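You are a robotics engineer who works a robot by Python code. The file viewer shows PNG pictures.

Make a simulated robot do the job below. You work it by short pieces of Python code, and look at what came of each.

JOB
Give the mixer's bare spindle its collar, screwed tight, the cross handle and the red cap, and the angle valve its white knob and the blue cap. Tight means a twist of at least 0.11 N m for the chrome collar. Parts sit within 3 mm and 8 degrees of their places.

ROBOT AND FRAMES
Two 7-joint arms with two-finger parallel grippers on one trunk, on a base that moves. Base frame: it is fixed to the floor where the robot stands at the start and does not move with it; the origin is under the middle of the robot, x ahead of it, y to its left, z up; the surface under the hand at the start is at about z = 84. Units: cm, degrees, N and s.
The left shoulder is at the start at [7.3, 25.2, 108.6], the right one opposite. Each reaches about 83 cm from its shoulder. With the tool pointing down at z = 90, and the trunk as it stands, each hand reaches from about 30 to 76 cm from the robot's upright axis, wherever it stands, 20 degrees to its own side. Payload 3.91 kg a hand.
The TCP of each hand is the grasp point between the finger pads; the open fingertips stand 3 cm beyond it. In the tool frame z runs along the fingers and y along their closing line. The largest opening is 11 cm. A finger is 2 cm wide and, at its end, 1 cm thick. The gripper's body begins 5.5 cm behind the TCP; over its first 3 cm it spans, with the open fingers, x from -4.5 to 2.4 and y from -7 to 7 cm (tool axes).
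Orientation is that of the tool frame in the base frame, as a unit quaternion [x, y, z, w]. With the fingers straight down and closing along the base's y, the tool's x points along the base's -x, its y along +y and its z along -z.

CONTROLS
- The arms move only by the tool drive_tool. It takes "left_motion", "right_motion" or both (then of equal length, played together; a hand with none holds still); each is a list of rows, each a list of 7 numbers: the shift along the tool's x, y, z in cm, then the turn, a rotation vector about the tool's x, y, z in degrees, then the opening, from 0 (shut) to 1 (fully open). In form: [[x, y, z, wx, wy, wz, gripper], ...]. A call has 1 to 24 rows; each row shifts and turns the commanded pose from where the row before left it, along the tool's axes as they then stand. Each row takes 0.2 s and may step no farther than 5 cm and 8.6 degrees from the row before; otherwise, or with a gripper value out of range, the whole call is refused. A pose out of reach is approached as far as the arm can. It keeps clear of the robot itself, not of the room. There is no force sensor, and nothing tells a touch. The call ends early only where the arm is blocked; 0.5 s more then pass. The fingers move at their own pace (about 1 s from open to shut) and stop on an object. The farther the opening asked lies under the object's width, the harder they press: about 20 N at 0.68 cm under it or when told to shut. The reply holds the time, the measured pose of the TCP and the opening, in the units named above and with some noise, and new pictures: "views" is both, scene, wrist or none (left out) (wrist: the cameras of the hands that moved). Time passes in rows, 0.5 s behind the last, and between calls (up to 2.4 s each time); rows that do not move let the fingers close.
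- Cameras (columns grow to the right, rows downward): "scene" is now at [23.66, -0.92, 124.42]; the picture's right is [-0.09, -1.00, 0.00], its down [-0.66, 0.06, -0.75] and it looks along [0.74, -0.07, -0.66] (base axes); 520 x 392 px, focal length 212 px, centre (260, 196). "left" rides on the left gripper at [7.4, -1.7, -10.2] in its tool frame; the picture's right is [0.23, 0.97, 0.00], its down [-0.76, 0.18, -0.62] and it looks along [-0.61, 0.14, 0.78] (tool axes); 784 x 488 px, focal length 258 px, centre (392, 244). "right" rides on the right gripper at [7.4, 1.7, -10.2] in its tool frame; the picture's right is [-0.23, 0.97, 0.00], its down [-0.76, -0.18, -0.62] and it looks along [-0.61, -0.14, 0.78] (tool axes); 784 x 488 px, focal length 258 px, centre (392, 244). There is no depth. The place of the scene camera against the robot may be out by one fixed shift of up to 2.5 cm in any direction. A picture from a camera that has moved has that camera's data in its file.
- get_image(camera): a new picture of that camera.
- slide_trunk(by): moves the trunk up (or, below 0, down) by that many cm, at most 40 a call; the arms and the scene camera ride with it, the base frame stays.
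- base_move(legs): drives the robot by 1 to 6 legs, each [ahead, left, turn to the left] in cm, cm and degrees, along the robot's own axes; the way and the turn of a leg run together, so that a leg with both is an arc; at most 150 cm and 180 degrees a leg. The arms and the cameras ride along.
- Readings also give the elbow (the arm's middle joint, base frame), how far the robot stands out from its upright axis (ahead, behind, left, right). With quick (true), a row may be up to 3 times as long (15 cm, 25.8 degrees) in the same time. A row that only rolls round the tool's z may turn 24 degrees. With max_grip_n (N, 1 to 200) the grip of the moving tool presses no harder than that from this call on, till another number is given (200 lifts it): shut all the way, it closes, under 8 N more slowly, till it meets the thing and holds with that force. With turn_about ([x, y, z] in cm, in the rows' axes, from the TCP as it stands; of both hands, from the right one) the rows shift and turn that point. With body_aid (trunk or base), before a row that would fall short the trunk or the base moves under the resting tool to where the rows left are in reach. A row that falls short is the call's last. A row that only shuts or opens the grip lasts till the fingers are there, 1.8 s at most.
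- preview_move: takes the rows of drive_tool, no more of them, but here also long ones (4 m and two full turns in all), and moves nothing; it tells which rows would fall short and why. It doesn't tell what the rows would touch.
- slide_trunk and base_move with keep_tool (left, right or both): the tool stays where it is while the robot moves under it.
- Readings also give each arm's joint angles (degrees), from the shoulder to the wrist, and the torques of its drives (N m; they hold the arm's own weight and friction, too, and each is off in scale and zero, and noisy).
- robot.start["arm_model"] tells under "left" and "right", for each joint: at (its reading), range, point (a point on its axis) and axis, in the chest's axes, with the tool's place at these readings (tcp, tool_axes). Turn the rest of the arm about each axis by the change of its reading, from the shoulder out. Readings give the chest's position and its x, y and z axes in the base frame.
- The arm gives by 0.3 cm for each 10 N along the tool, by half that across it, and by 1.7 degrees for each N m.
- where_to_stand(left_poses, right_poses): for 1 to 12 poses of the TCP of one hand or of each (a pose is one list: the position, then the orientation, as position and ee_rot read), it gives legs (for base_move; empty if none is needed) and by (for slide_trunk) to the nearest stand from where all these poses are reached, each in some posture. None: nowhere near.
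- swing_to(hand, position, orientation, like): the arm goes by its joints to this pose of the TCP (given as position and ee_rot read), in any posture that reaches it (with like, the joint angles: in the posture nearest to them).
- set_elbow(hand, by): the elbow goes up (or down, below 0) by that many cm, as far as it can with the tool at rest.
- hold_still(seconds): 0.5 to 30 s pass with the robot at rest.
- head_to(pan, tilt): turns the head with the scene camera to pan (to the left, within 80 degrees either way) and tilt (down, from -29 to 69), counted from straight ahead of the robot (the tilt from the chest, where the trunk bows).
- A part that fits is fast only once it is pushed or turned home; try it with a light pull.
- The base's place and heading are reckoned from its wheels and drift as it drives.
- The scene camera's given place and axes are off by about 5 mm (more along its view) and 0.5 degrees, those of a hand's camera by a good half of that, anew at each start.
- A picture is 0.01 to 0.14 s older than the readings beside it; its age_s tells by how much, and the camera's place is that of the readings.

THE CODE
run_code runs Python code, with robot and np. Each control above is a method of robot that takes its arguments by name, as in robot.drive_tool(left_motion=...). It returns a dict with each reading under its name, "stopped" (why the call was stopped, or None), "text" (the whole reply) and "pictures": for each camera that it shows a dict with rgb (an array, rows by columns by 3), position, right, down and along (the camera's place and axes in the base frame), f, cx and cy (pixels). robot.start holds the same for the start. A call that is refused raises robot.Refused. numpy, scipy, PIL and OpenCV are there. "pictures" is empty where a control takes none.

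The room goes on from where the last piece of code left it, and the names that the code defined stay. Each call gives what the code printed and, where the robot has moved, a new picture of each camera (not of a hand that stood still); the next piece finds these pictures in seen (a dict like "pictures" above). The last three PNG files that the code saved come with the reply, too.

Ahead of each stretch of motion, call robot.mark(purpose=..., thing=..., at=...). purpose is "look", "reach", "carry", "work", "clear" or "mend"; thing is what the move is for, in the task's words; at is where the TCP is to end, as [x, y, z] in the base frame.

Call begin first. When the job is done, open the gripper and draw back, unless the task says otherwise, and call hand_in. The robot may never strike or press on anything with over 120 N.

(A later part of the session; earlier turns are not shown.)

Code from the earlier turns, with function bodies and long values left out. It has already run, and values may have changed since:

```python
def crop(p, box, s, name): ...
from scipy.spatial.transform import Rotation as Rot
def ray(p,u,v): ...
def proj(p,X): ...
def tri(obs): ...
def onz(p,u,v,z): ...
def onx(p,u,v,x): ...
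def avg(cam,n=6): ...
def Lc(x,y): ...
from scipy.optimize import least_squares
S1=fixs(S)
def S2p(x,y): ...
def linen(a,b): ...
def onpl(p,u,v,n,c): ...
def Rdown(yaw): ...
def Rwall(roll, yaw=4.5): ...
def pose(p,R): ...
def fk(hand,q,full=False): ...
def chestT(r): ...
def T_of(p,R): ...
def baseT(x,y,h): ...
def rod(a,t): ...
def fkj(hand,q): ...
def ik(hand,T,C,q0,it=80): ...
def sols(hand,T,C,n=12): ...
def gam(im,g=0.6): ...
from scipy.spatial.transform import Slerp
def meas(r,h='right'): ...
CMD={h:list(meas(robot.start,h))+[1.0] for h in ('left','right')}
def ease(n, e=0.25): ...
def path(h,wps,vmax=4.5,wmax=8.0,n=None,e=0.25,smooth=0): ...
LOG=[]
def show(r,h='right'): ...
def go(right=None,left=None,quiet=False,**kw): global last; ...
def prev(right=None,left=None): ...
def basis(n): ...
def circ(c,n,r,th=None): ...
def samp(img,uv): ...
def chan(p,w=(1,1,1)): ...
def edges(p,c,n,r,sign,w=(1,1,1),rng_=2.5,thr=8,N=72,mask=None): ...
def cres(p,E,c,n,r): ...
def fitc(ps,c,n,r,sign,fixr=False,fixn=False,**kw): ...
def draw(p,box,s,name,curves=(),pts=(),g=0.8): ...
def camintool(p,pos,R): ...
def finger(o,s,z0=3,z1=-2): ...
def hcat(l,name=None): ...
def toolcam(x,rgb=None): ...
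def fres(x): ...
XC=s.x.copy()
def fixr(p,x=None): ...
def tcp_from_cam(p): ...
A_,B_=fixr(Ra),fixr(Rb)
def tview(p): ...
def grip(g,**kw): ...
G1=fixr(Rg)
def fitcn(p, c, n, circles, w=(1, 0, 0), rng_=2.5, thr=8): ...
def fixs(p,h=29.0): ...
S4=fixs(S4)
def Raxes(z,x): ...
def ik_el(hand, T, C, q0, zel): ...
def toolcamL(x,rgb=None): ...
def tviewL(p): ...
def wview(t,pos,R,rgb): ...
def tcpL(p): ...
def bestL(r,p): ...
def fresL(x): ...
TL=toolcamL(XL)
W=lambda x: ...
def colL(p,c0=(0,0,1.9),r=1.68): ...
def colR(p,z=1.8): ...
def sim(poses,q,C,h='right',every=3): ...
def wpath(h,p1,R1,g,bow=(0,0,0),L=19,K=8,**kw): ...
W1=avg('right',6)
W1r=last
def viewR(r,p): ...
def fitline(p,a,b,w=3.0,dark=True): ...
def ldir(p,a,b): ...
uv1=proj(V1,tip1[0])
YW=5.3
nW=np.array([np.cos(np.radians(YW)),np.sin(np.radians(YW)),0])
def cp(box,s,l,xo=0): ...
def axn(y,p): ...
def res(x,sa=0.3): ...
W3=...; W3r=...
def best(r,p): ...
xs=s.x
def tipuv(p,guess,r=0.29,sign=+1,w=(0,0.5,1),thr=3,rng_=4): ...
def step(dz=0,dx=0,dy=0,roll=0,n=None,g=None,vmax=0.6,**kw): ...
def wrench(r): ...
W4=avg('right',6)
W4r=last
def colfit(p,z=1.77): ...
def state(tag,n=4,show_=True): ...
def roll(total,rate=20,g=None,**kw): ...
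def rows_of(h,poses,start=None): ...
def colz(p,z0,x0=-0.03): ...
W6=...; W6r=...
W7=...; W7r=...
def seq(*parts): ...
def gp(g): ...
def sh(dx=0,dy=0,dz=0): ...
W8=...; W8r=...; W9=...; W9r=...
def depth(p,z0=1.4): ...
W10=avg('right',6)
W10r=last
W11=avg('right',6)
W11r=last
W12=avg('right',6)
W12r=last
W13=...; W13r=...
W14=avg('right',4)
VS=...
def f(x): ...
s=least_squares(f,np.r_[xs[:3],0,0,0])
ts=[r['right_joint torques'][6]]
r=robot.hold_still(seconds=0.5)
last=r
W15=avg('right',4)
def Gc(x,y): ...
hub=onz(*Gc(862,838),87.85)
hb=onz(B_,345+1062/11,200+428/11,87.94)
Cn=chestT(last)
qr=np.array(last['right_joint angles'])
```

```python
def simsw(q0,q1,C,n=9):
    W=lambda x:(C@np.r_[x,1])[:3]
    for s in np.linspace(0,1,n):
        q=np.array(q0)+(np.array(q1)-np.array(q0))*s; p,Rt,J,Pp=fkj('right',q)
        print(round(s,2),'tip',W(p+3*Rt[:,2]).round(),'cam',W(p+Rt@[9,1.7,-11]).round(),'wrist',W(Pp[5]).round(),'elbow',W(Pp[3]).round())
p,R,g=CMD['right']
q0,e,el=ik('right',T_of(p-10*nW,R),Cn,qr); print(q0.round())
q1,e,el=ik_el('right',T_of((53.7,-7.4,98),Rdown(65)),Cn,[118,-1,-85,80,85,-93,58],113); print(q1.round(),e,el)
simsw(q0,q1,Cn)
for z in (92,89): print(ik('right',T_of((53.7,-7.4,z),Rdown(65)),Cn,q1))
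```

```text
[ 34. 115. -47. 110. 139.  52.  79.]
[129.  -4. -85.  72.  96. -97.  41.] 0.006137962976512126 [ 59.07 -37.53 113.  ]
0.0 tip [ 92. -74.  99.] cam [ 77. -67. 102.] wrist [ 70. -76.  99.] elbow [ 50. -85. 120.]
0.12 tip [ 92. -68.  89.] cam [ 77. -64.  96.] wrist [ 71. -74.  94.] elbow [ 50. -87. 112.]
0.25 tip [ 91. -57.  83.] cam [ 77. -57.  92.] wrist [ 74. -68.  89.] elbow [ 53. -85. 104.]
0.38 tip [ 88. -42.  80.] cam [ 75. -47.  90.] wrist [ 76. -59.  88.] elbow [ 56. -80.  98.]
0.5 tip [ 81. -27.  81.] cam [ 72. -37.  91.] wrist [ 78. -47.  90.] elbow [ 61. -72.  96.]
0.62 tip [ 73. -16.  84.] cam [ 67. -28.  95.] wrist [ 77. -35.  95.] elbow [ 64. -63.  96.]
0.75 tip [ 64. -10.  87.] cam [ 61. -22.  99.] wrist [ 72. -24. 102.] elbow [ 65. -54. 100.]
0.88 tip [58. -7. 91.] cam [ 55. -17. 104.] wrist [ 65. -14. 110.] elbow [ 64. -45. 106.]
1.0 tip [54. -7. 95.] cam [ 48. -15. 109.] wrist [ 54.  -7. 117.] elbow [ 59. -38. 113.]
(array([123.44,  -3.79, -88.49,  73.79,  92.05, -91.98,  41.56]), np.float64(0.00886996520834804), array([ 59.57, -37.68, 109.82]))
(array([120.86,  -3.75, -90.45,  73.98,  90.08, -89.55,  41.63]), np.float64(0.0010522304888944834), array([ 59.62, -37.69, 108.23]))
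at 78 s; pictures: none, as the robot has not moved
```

```python
def Rdir(head,pitch,roll): # tool z at heading/pitch-down; roll 0: camera below (or toward the robot when down)
    return Rot.from_euler('z',head,degrees=True)*Rot.from_euler('y',pitch,degrees=True)*Rwall(roll,0)
def wvia(vias,L=19,K=5,**kw):
    p0,R0,g0=CMD['right']; W=[(p0-R0.apply([0,0,L]),R0,g0)]+[(np.array(p,float)-R.apply([0,0,L]),R,g) for p,R,g in vias]
    wps=[]
    for a,b in zip(W,W[1:]):
        sl=Slerp([0,1],Rot.concatenate([a[1],b[1]]))
        for s in np.linspace(0,1,K+1)[1:]:
            R=sl(s); wps.append((a[0]+(b[0]-a[0])*s+R.apply([0,0,L]),R,a[2]+(b[2]-a[2])*s))
    return path('right',wps,**kw)
def pv(pr):
    idx=np.unique(np.linspace(0,len(pr)-1,min(24,len(pr))).round().astype(int))
    return robot.preview_move(right_motion=rows_of('right',[pr[i] for i in idx]))['text']
p,R,g=CMD['right']; roll0=(Rwall(0,YW).inv()*R).as_rotvec(degrees=True)[2]; print(roll0)
cands={}
for nm,v1,v2 in [('a',((90,-62,100),Rdir(30,0,70)),((76,-32,106),Rdir(75,20,30))),('b',((91,-62,103),Rdir(28,-12,70)),((78,-30,110),Rdir(75,0,30))),('c',((90,-60,97),Rdir(35,10,70)),((74,-34,104),Rdir(75,40,30))),('d',((91,-66,103),Rdir(15,-5,70)),((82,-45,108),Rdir(40,20,30)))]:
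    for yaw in (65,-25):
        pr=wvia([(p-5*nW,R,0.45),(v1[0],v1[1],0.45),(v2[0],v2[1],0.45),((53.7,-7.4,98),Rdown(yaw),0.48)],smooth=1,e=0.12); cands[nm,yaw]=pr
        print(nm,yaw,len(pr),pv(pr)[:230])
```

```text
101.00000000000004
a 65 26 right hand would fall short: row 18, 19, 20, 21, 22, 23, 24 (row 18: joint 2, 7 at its end (1 is at the shoulder); short by 3.9 cm and 7.0 degrees; another posture of the arm reaches the last pose; with body_aid the robot looks fo
a -25 29 right hand would fall short: row 16, 17, 18, 19, 20, 21, 22, 23, 24 (row 16: joint 2, 5 at its end (1 is at the shoulder); short by 2.4 cm and 7.0 degrees; another posture of the arm reaches the last pose; with body_aid the robot 
b 65 28 every row is in reach
b -25 31 right hand would fall short: row 15, 16, 17, 18, 19, 20, 21, 22, 23, 24 (row 15: joint 1, 3, 5 at its end (1 is at the shoulder); short by 0.4 cm and 2.0 degrees; another posture of the arm reaches the last pose; with body_aid the
c 65 26 right hand would fall short: row 20, 21, 22, 23, 24 (row 20: joint 2 at its end (1 is at the shoulder); short by 2.7 cm and 4.0 degrees; another posture of the arm reaches the last pose; with body_aid the robot looks for a place f
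c -25 29 right hand would fall short: row 19, 20, 21, 22, 23, 24 (row 19: joint 2 at its end (1 is at the shoulder); short by 1.5 cm and 4.0 degrees; another posture of the arm reaches the last pose; with body_aid the robot looks for a pla
d 65 26 right hand would fall short: row 14, 15, 16, 17, 18, 19, 20, 21, 22, 23, 24 (row 14: joint 2, 5 at its end (1 is at the shoulder); short by 1.1 cm and 1.0 degrees; another posture of the arm reaches the last pose; with body_aid th
d -25 26 right hand would fall short: row 14, 15, 16, 17, 18, 19, 20, 21, 22, 23, 24 (row 14: joint 2, 5 at its end (1 is at the shoulder); short by 2.6 cm and 5.0 degrees; another posture of the arm reaches the last pose; with body_aid th
at 78 s; pictures: scene
```

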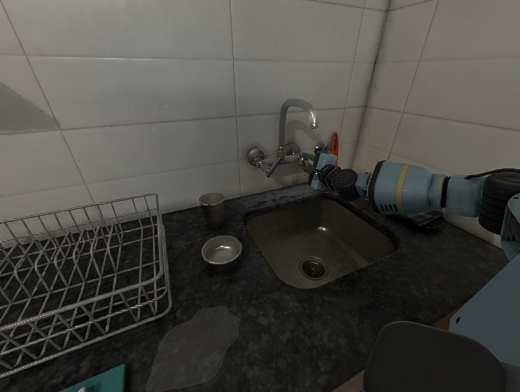

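```python
def mk():
    p,R,g=CMD['right']; return path('right',[(p-5.5*nW,R,0.45),((81,-65,105),Rdir(30,22,85),0.48)],smooth=1)
pr=seq(lambda:gp(0.45),mk); txt=pv(pr); print(len(pr),txt)
if 'short' not in txt:
    robot.mark(purpose='clear',thing='chrome collar',at=[81,-65,105])
    r=go(pr); Wc=avg('right',4); Wcr=last; Sc=fixs(avg('scene',6))
    robot.mark(purpose='reach',thing='cross handle',at=[53.7,-7.4,89])
    pt=np.array([53.7,-8.5,103.0]); q1,e,el=ik_el('right',T_of(pt,Rdown(65)),chestT(last),[125,-1,-85,80,95,-95,45],116); print(q1.round(),e,el)
    try:
        r=robot.swing_to(hand='right',position=[float(x) for x in pt],orientation=[float(x) for x in Rdown(65).as_quat()],like=[float(x) for x in q1]); last=r
        CMD['right']=[pt,Rdown(65),0.48]; show(r); print(r['text'].split('right_elbow')[1].split('trunk')[0])
    except robot.Refused as e: print('refused',e)
    draw(Sc,(240,120,345,190),12,'a.png')
    draw(Wc,(0,0,784,488),1.5,'b.png')
```

```text
9 every row is in reach
t 80.1 stop None right [ 81.06 -65.14 104.92] err [ 0.06 -0.14 -0.08] rot err [-0.14 -0.44 -0.05] open 5.21
  q [54.3, 130.0, -47.6, 122.4, 115.2, 10.1, 85.0] tau [3.23, 12.84, 6.51, -2.9, -0.05, 0.84, -0.04] elbow [40.98, -84.64, 127.07] chest [19.59, -37.03, 109.18]
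[ 134.   -4.  -83.   71.  100. -100.   41.] 0.00019908627296602916 [ 58.91 -38.32 116.  ]
t 85.6 stop None right [ 53.66  -8.42 103.07] err [-0.04  0.08  0.07] rot err [0.29 0.18 0.07] open 5.21
  q [133.2, -3.9, -82.0, 71.0, 99.4, -100.9, 40.6] tau [16.56, 1.96, 7.39, -0.72, 0.09, -0.2, -0.03] elbow [58.59, -38.25, 115.82] chest [19.42, -37.02, 109.47]
: [58.59, -38.25, 115.82]
at 86 s; pictures: scene, right, a.png, b.png
```

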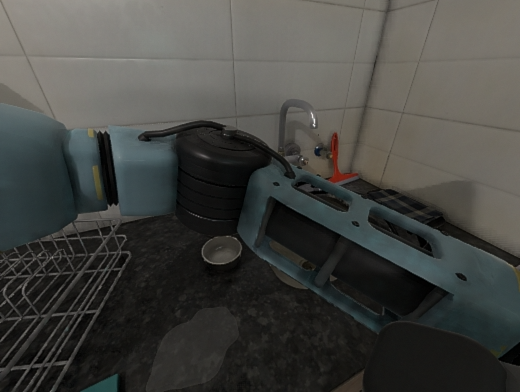

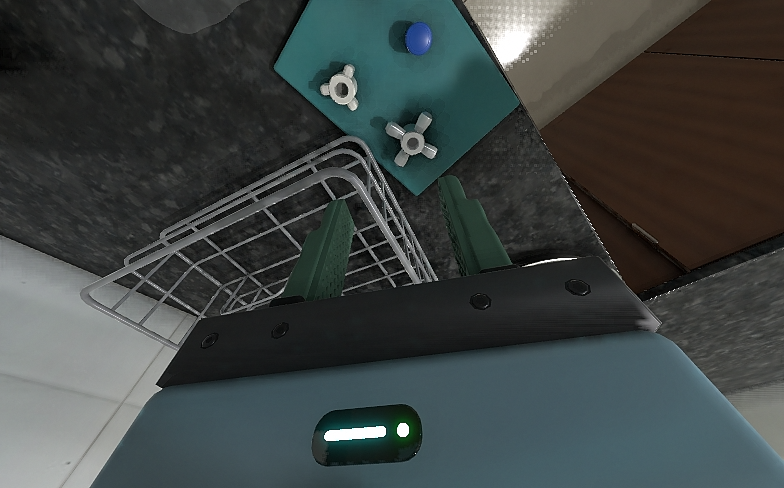

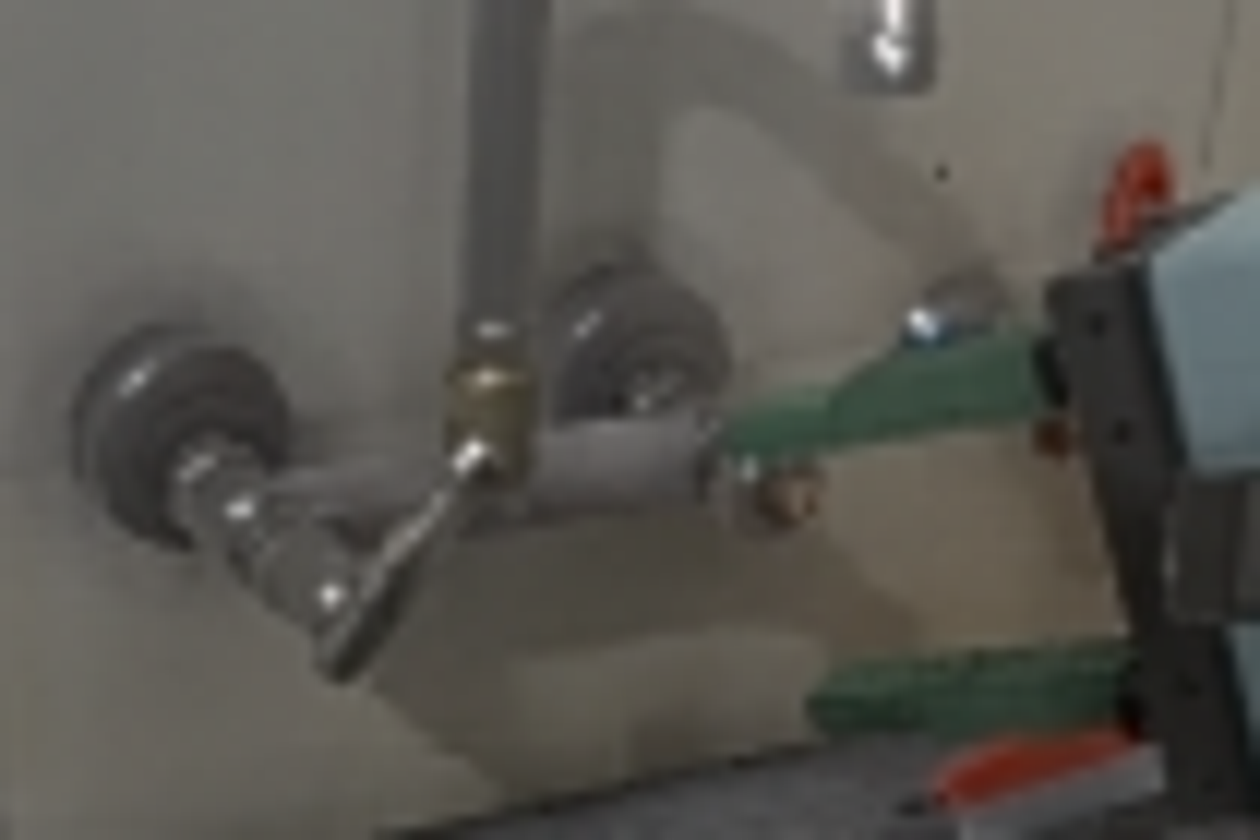

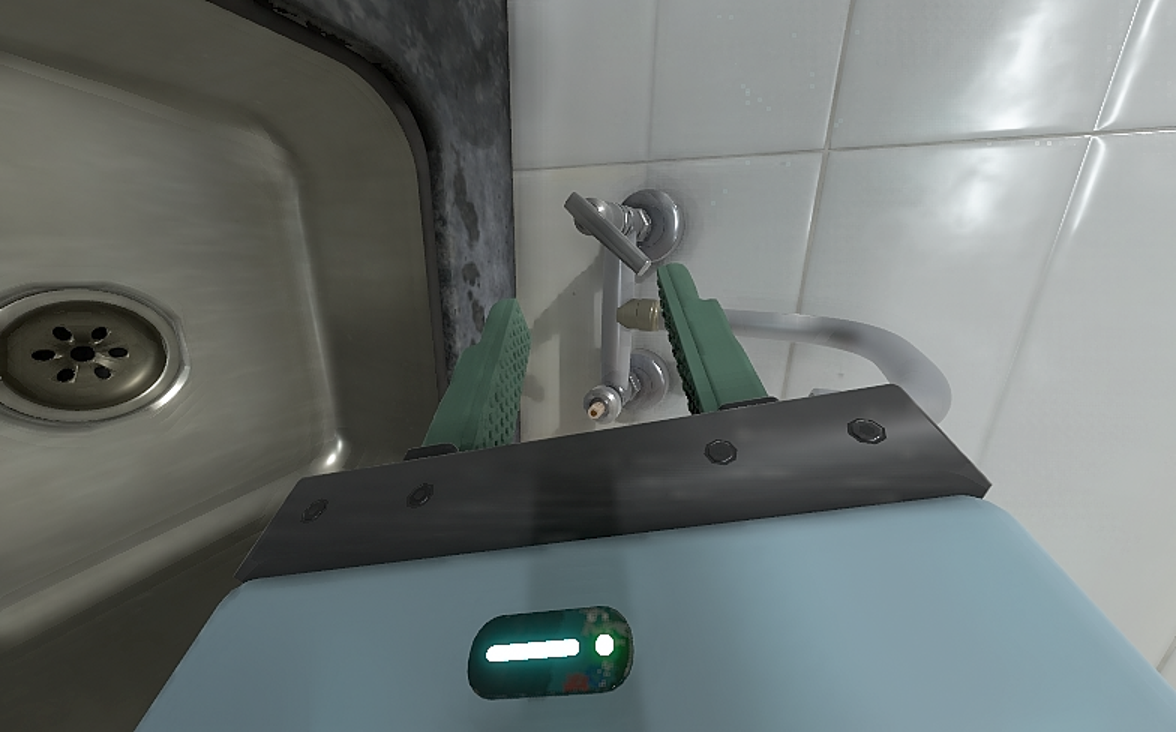

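```python
print(r['text'])
X1=avg('right',6); X1r=last; XL1=avg('left',6); XS1=fixs(avg('scene',4))
draw(XL1,(0,0,784,488),1.8,'a.png',g=0.7)
draw(X1,(0,0,784,488),1.8,'b.png',g=0.7)
draw(XL1,(300,110,500,260),7,'c.png',g=0.7)
```

```text
clock: 85.6
left_position: [33.76, 8.85, 107.27]
left_ee_rot: [0.444, 0.858, -0.121, 0.229]
left_opening: 4.93
left_joint angles: [154.2, 80.5, -98.9, 114.8, -52.8, 88.1, 136.4]
left_joint torques: [10.26, -7.88, 6.32, -1.91, 0.27, -0.34, -0.07]
left_elbow: [-0.55, 17.58, 112.66]
right_position: [53.66, -8.42, 103.07]
right_ee_rot: [-0.537, 0.844, -0.003, 0.0]
right_opening: 5.21
right_joint angles: [133.2, -3.9, -82.0, 71.0, 99.4, -100.9, 40.6]
right_joint torques: [16.56, 1.96, 7.39, -0.72, 0.09, -0.2, -0.03]
right_elbow: [58.59, -38.25, 115.82]
trunk travel left (down, up): [-34.7, 16.7]
robot x, y, heading: [14.24, -40.2, 29.0]
stands out: [54.6, 30.7, 64.3, 31.1]
chest position: [19.42, -37.02, 109.47]
chest axes: [[0.7516, 0.4152, -0.5125], [-0.4835, 0.8753, -0.0001], [0.4486, 0.2479, 0.8587]]
head pan, tilt: [-48.0, 30.0]
at 86 s; pictures: a.png, b.png, c.png
```

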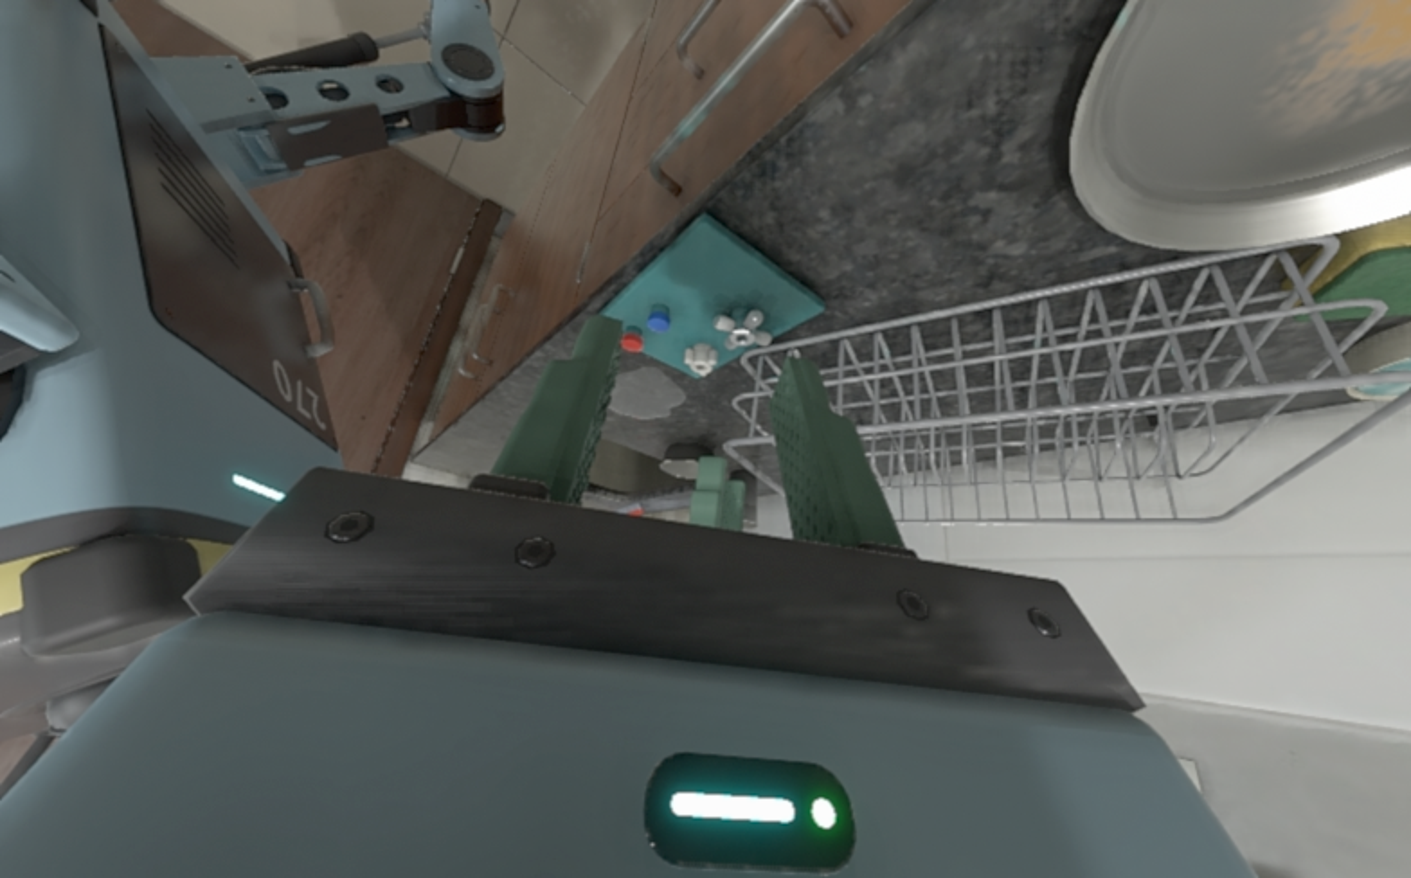

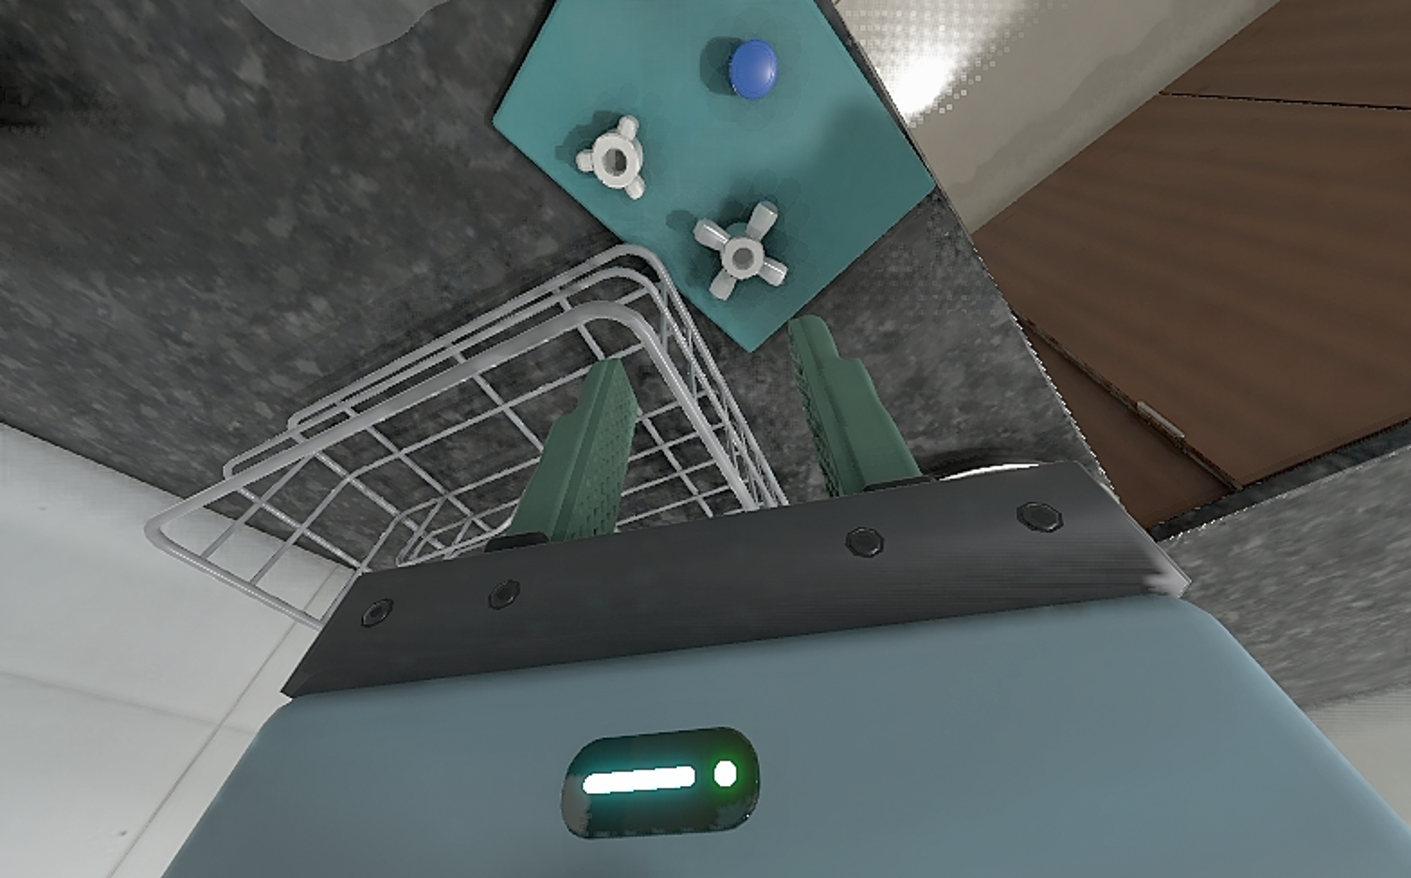

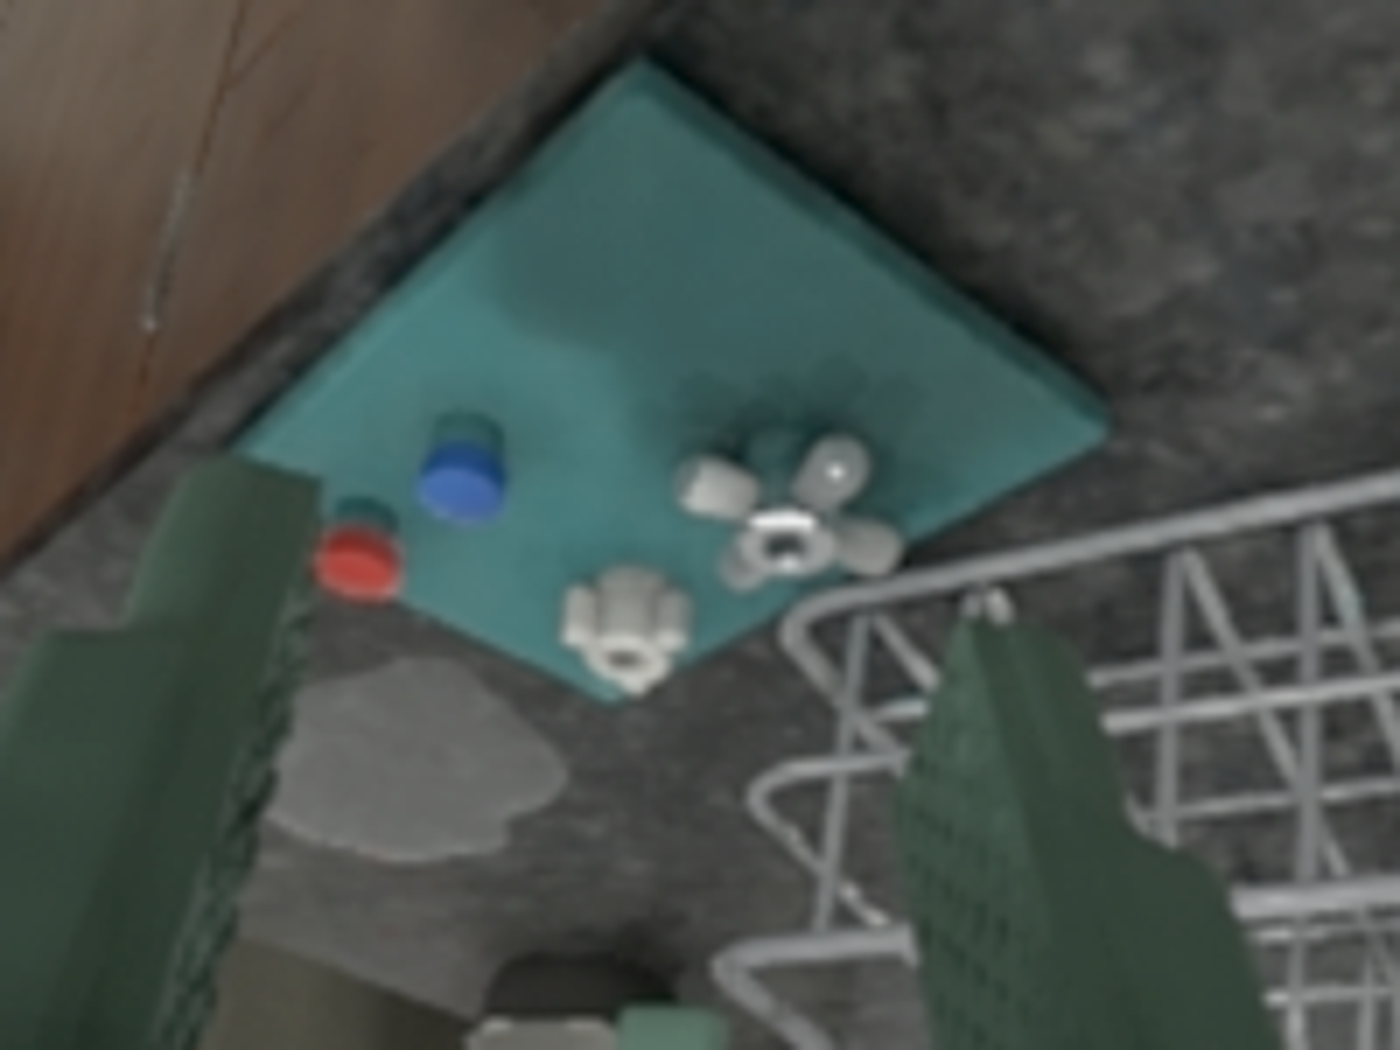

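```python
robot.mark(purpose='look',thing='dish rack and the things beside it',at=[53.7,-8.5,103])
r=robot.head_to(pan=8,tilt=36); last=r
XS2=fixs(avg('scene',8)); draw(XS2,(0,0,520,392),2.7,'a.png',g=0.7)
draw(S1,(0,60,400,320),3.5,'b.png',g=0.7)
```

```text
at 87 s; pictures: scene, a.png, b.png
```

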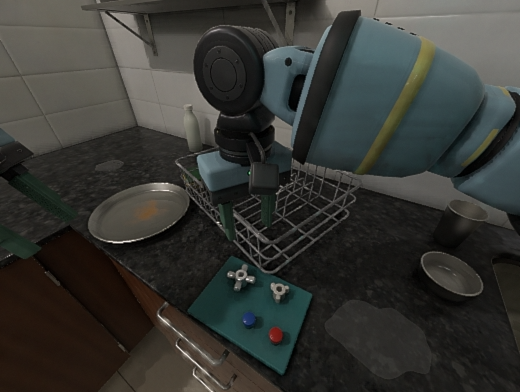

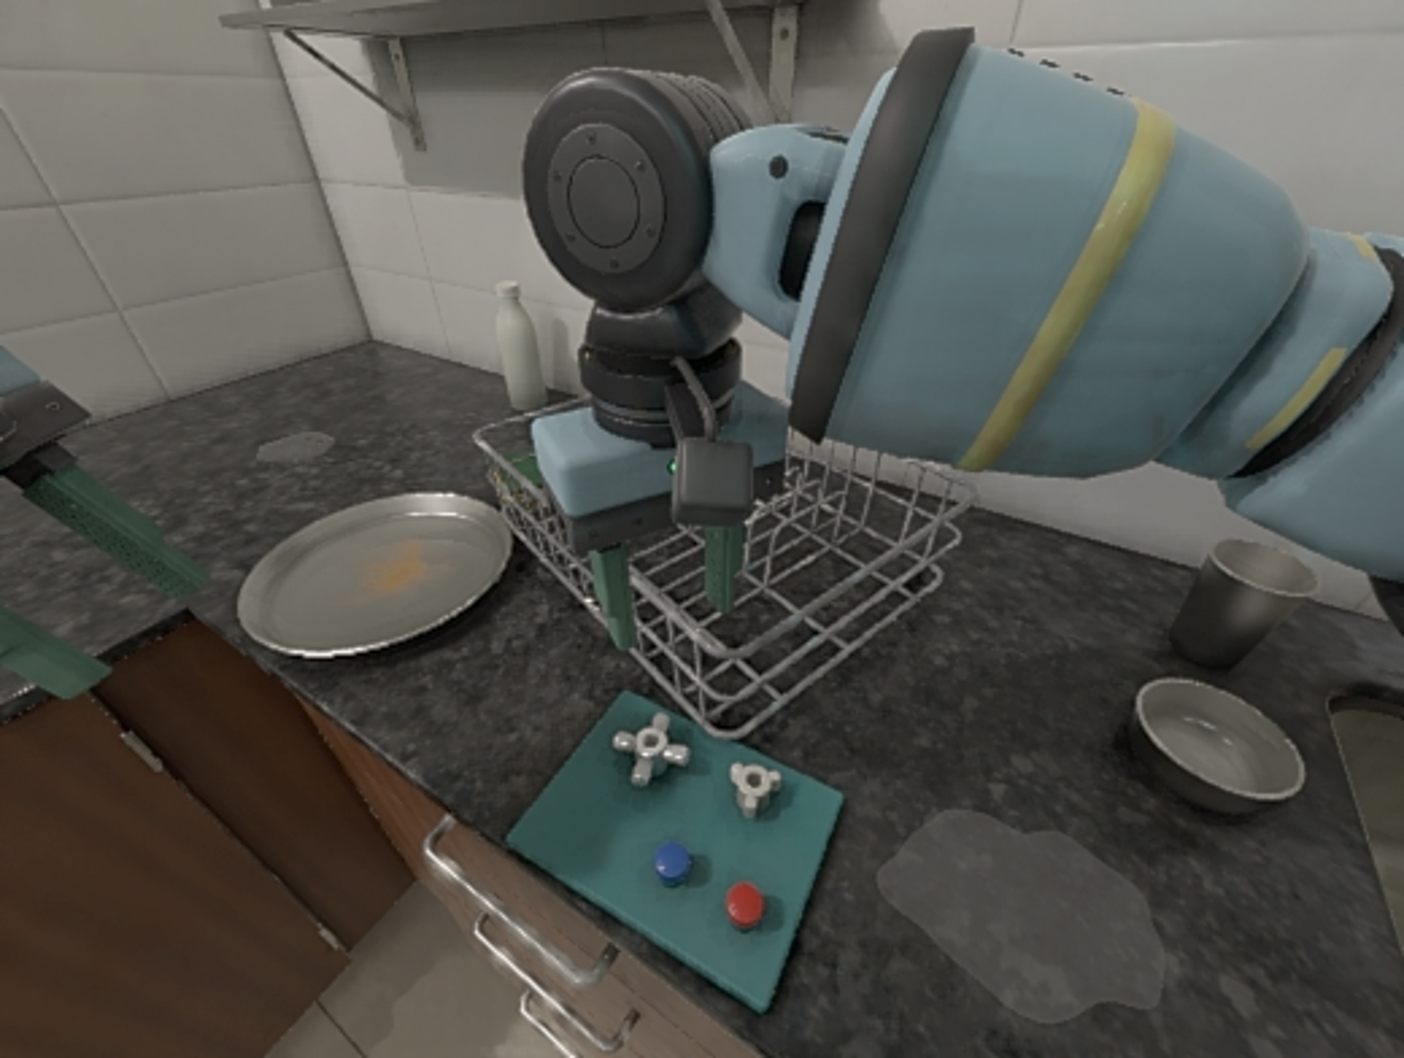

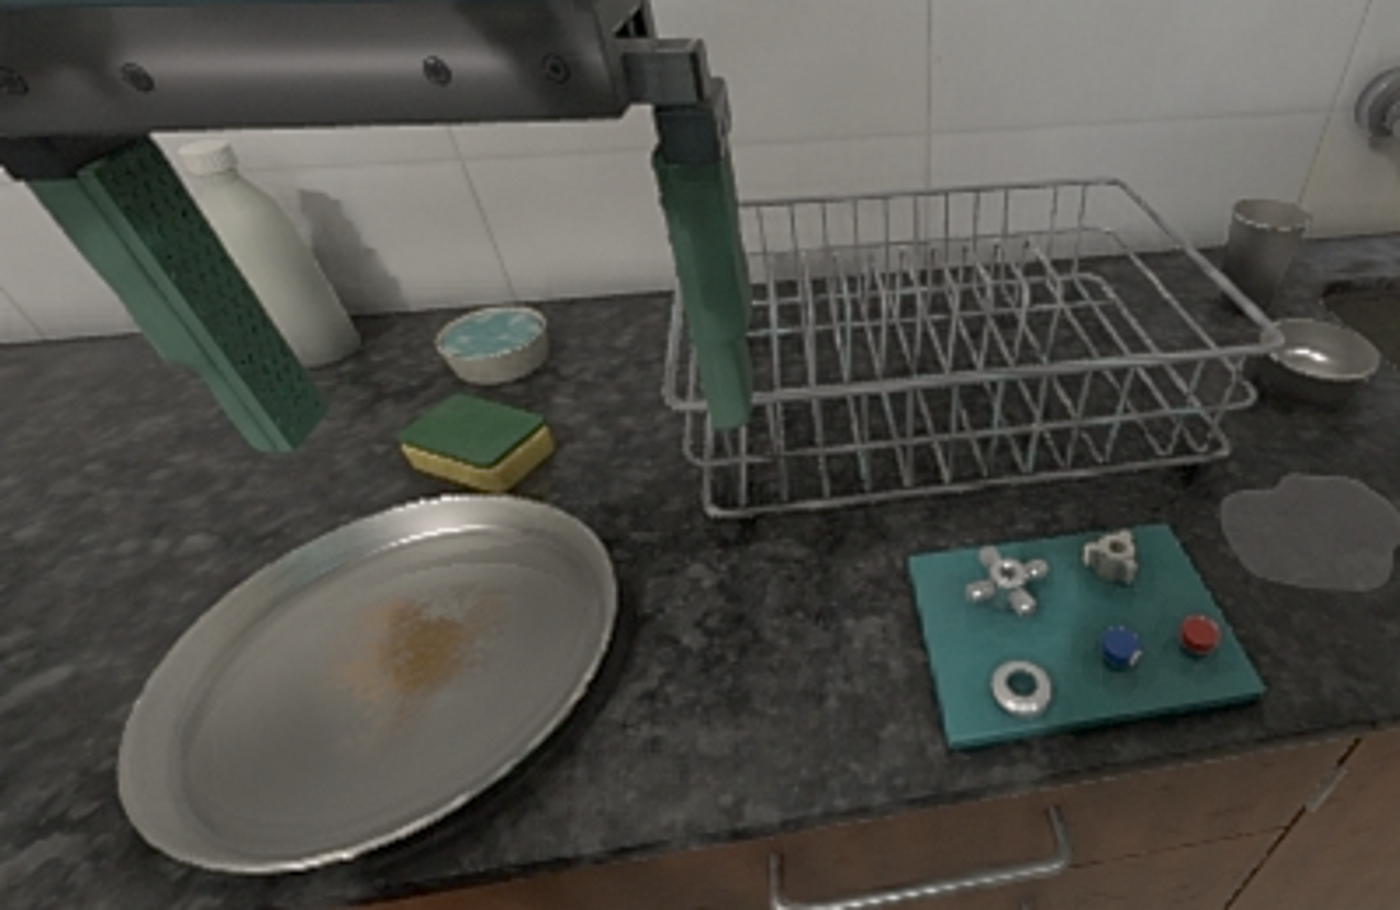

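```python
VX=viewR(X1r,X1); VXL=wview(TL,*bestL(X1r,XL1),XL1['rgb'])
print('FR now',tri([(VX,612/1.8,305/1.8),(XS2,728/2.7,662/2.7),(VXL,300+718/7,110+965/7)]))
print('BR now',tri([(VX,148/1.8,532/1.8),(XS2,972/2.7,492/2.7)]))
for z in (95.0,):
    print('now  FR',onz(VX,612/1.8,305/1.8,z),'BR',onz(VX,148/1.8,532/1.8,z),'FL',onz(XS2,475/2.7,436/2.7,z),'BL',onz(VXL,1225/1.8,518/1.8,z))
    print('old  FR',onz(S1,1280/3.5,60+343/3.5,z),'BR',onz(S1,1120/3.5,60+181/3.5,z),'FL',onz(S1,670/3.5,60+405/3.5,z))
    print('old(S4) FR',onz(S4,403/2.5,692/2.5,z),'BR',onz(S4,388/2.5,486/2.5,z))
print('bottom now FR',onz(VX,630/1.8,246/1.8,86.2),'BR',onz(VX,291/1.8,420/1.8,86.2),'FL',onz(VXL,1335/1.8,241/1.8,86.2))
print('bottom old FR',onz(S1,1224/3.5,60+455/3.5,86.2),'FL',onz(S1,712/3.5,60+513/3.5,86.2),'BR',onz(S1,1095/3.5,60+277/3.5,86.2))
print('mat now',[onz(VX,x/1.8,y/1.8,85.2) for x,y in [(492,122),(752,352),(935,187)]],'old',[onz(*Gc(x,y),85.2) for x,y in [(55,828),(737,1050)]])
print('cross',onz(VX,742/1.8,257/1.8,87.9),'knob',onz(VX,617/1.8,160/1.8,87.35),'blue',onz(VX,755/1.8,68/1.8,87.1))
for nm,(a,b) in {'bottle':((320/3.5,60+345/3.5),(527/2.7,403/2.7)),'cup':((1250/3.5,60+298/3.5),(1208/2.7,645/2.7))}.items(): print(nm,onz(S1,*a,84.2),onz(XS2,*b,84.2))
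print('bowl',onz(S1,1315/3.5,60+350/3.5,88),onz(XS2,1220/2.7,738/2.7,88),'plate',onz(S1,370/3.5,60+682/3.5,86),onz(XS2,377/2.7,572/2.7,86))
print('right rim, wires',[onz(VX,x/1.8,y/1.8,95) for x,y in [(555,322),(470,363),(360,420),(255,475),(190,505)]])
```

```text
FR now (array([ 55.95, -11.27,  95.97]), [array([ 2.8, -5.4]), array([ 1.1, -3.8]), array([-0.5, -1.7])])
BR now (array([ 86.09, -17.98,  96.13]), [array([ 1.8, -4. ]), array([-0.1, -1.6])])
now  FR [ 56.79 -10.93  95.  ] BR [ 89.48 -18.12  95.  ] FL [65.75 30.59 95.  ] BL [98.99 22.73 95.  ]
old  FR [ 68.15 -30.2   95.  ] BR [100.59 -28.13  95.  ] FL [64.28 13.   95.  ]
old(S4) FR [ 65.67 -27.46  95.  ] BR [ 97.74 -24.2   95.  ]
bottom now FR [ 57.27 -11.08  86.2 ] BR [ 85.32 -17.48  86.2 ] FL [66.12 28.23 86.2 ]
bottom old FR [ 66.13 -27.69  86.2 ] FL [63.06 11.7  86.2 ] BR [ 96.54 -25.8   86.2 ]
mat now [array([ 58.89, -19.59,  85.2 ]), array([55.86, -0.92, 85.2 ]), array([42.45, -3.04, 85.2 ])] old [array([ 59.81, -20.47,  85.2 ]), array([57.85, -1.58, 85.2 ])]
cross [52.42 -7.2  87.9 ] knob [ 54.63 -14.52  87.35] blue [ 47.37 -13.27  87.1 ]
bottle [92.85 53.97 84.2 ] [90.13 54.33 84.2 ]
cup [ 94.07 -42.8   84.2 ] [ 92.43 -40.95  84.2 ]
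bowl [ 77.54 -40.32  88.  ] [ 76.49 -40.43  88.  ] plate [50.77 30.08 86.  ] [50.4  29.18 86.  ]
right rim, wires [array([ 59.23, -11.88,  95.  ]), array([ 63.78, -12.93,  95.  ]), array([ 70.84, -14.39,  95.  ]), array([ 79.05, -16.05,  95.  ]), array([ 84.64, -17.39,  95.  ])]
at 87 s; pictures: none, as the robot has not moved
```

```python
gA=np.array([67.3,-13.6,101.5])
pr=path('right',[(gA,Rdown(-12.5),0.3)]); txt=pv(pr+[(gA-[0,0,5],Rdown(-12.5),0.3),(np.array([72,-20,96.5]),Rdown(-4),0.3),(np.array([77.3,-26.3,96.5]),Rdown(4.5),0.3)]); print(len(pr),txt)
if 'short' not in txt:
    robot.mark(purpose='mend',thing='dish rack (put it back)',at=[67.3,-13.6,96.7])
    r=go(pr); X2=avg('right',4); X2r=last; VX2=viewR(X2r,X2); XL2=avg('left',4); XS3=fixs(avg('scene',4))
    draw(VX2,(200,0,600,300),3.5,'a.png',[np.array([[56.4,-11.1,z],[87.5,-18,z]]) for z in (95,96)])
    draw(dict(VXL,rgb=XL2['rgb']),(340,160,540,300),6,'b.png')
```

```text
12 every row is in reach
t 90.3 stop None right [ 67.4  -13.58 101.5 ] err [0.1  0.02 0.  ] rot err [0.01 0.11 0.24] open 3.28
  q [132.9, 7.2, -88.4, 63.3, 99.6, -98.3, 98.6] tau [18.33, 1.31, 7.32, -0.28, 0.04, -0.04, 0.01] elbow [62.43, -43.53, 115.64] chest [19.41, -37.1, 109.48]
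at 90 s; pictures: scene, right, a.png, b.png
```

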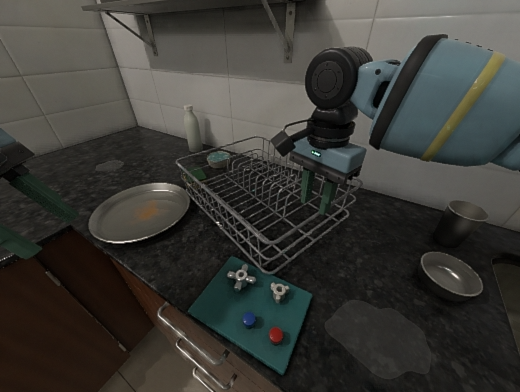

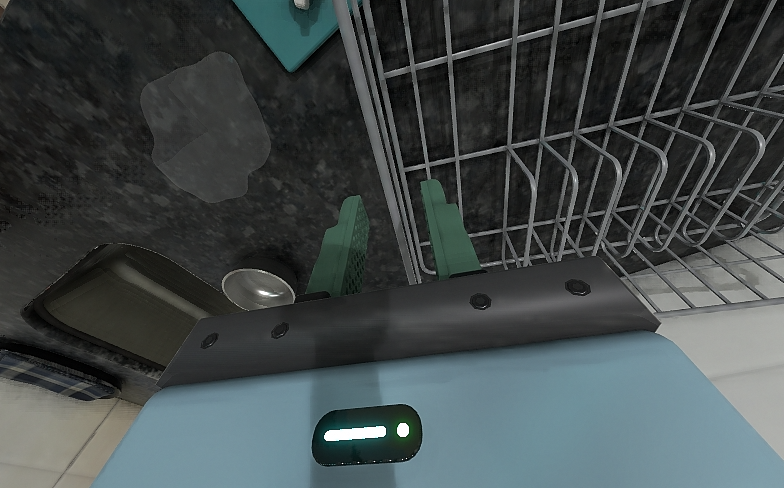

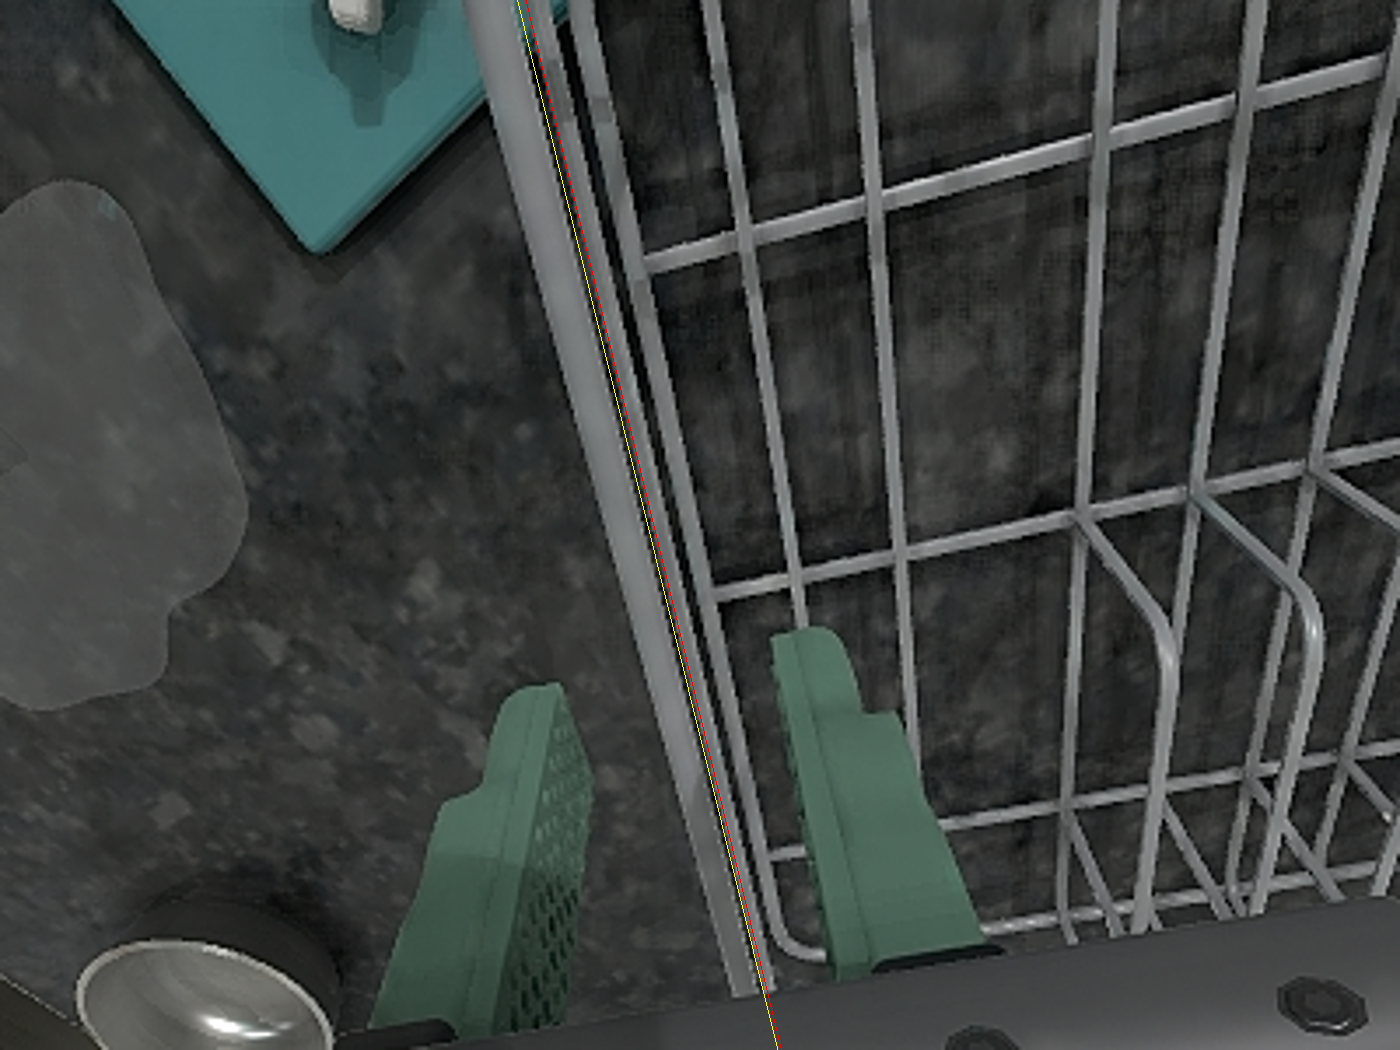

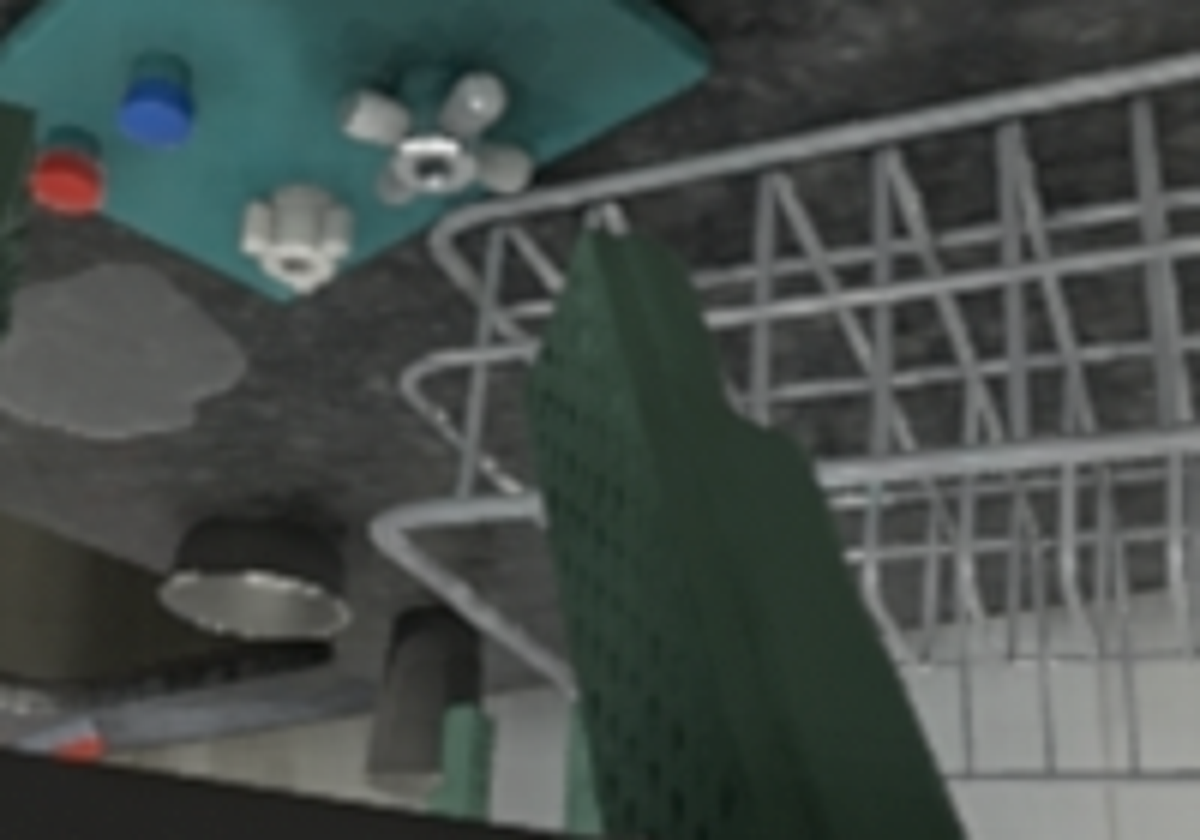

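```python
def plane(p,a,b):
    n=ldir(p,a,b); return n,n@p['position']
n1,c1=plane(VX2,(200+497/3.5,10/3.5),(200+733/3.5,960/3.5)); n2,c2=plane(VX,(555/1.8,324/1.8),(190/1.8,506/1.8))
pts_=[np.linalg.solve(np.array([n1,n2,[1,0,0]]),[c1,c2,x]) for x in (60,67.3,80)]; print(pts_)
rim=pts_[1]; hd=np.degrees(np.arctan2(*(pts_[2]-pts_[0])[[1,0]])); print(hd)
if 94.5<rim[2]<97 and abs(rim[1]+14)<1:
    gB=np.array([rim[0],rim[1],rim[2]+1.5])
    r=go(seq(lambda:path('right',[(gB+[0,0,2.5],Rdown(hd),0.3),(gB,Rdown(hd),0.3)],vmax=2),lambda:gp(0.0)))
    X3=avg('right',3); draw(tview(X3),(300,120,500,300),5,'a.png')
```

```text
[array([ 60.  , -12.23,  95.96]), array([ 67.3 , -13.91,  96.32]), array([ 80.  , -16.84,  96.93])]
-12.991380407050768
t 91.8 stop None right [ 67.46 -13.92  97.9 ] err [ 0.16 -0.01  0.08] rot err [-0.21  0.14  0.22] open 0.55
  q [129.5, 9.2, -89.2, 67.4, 97.1, -95.1, 100.6] tau [18.15, 0.95, 7.8, 0.07, 0.12, -0.34, 0.09] elbow [63.08, -44.55, 113.68] chest [19.41, -37.1, 109.48]
at 92 s; pictures: scene, right, a.png
```

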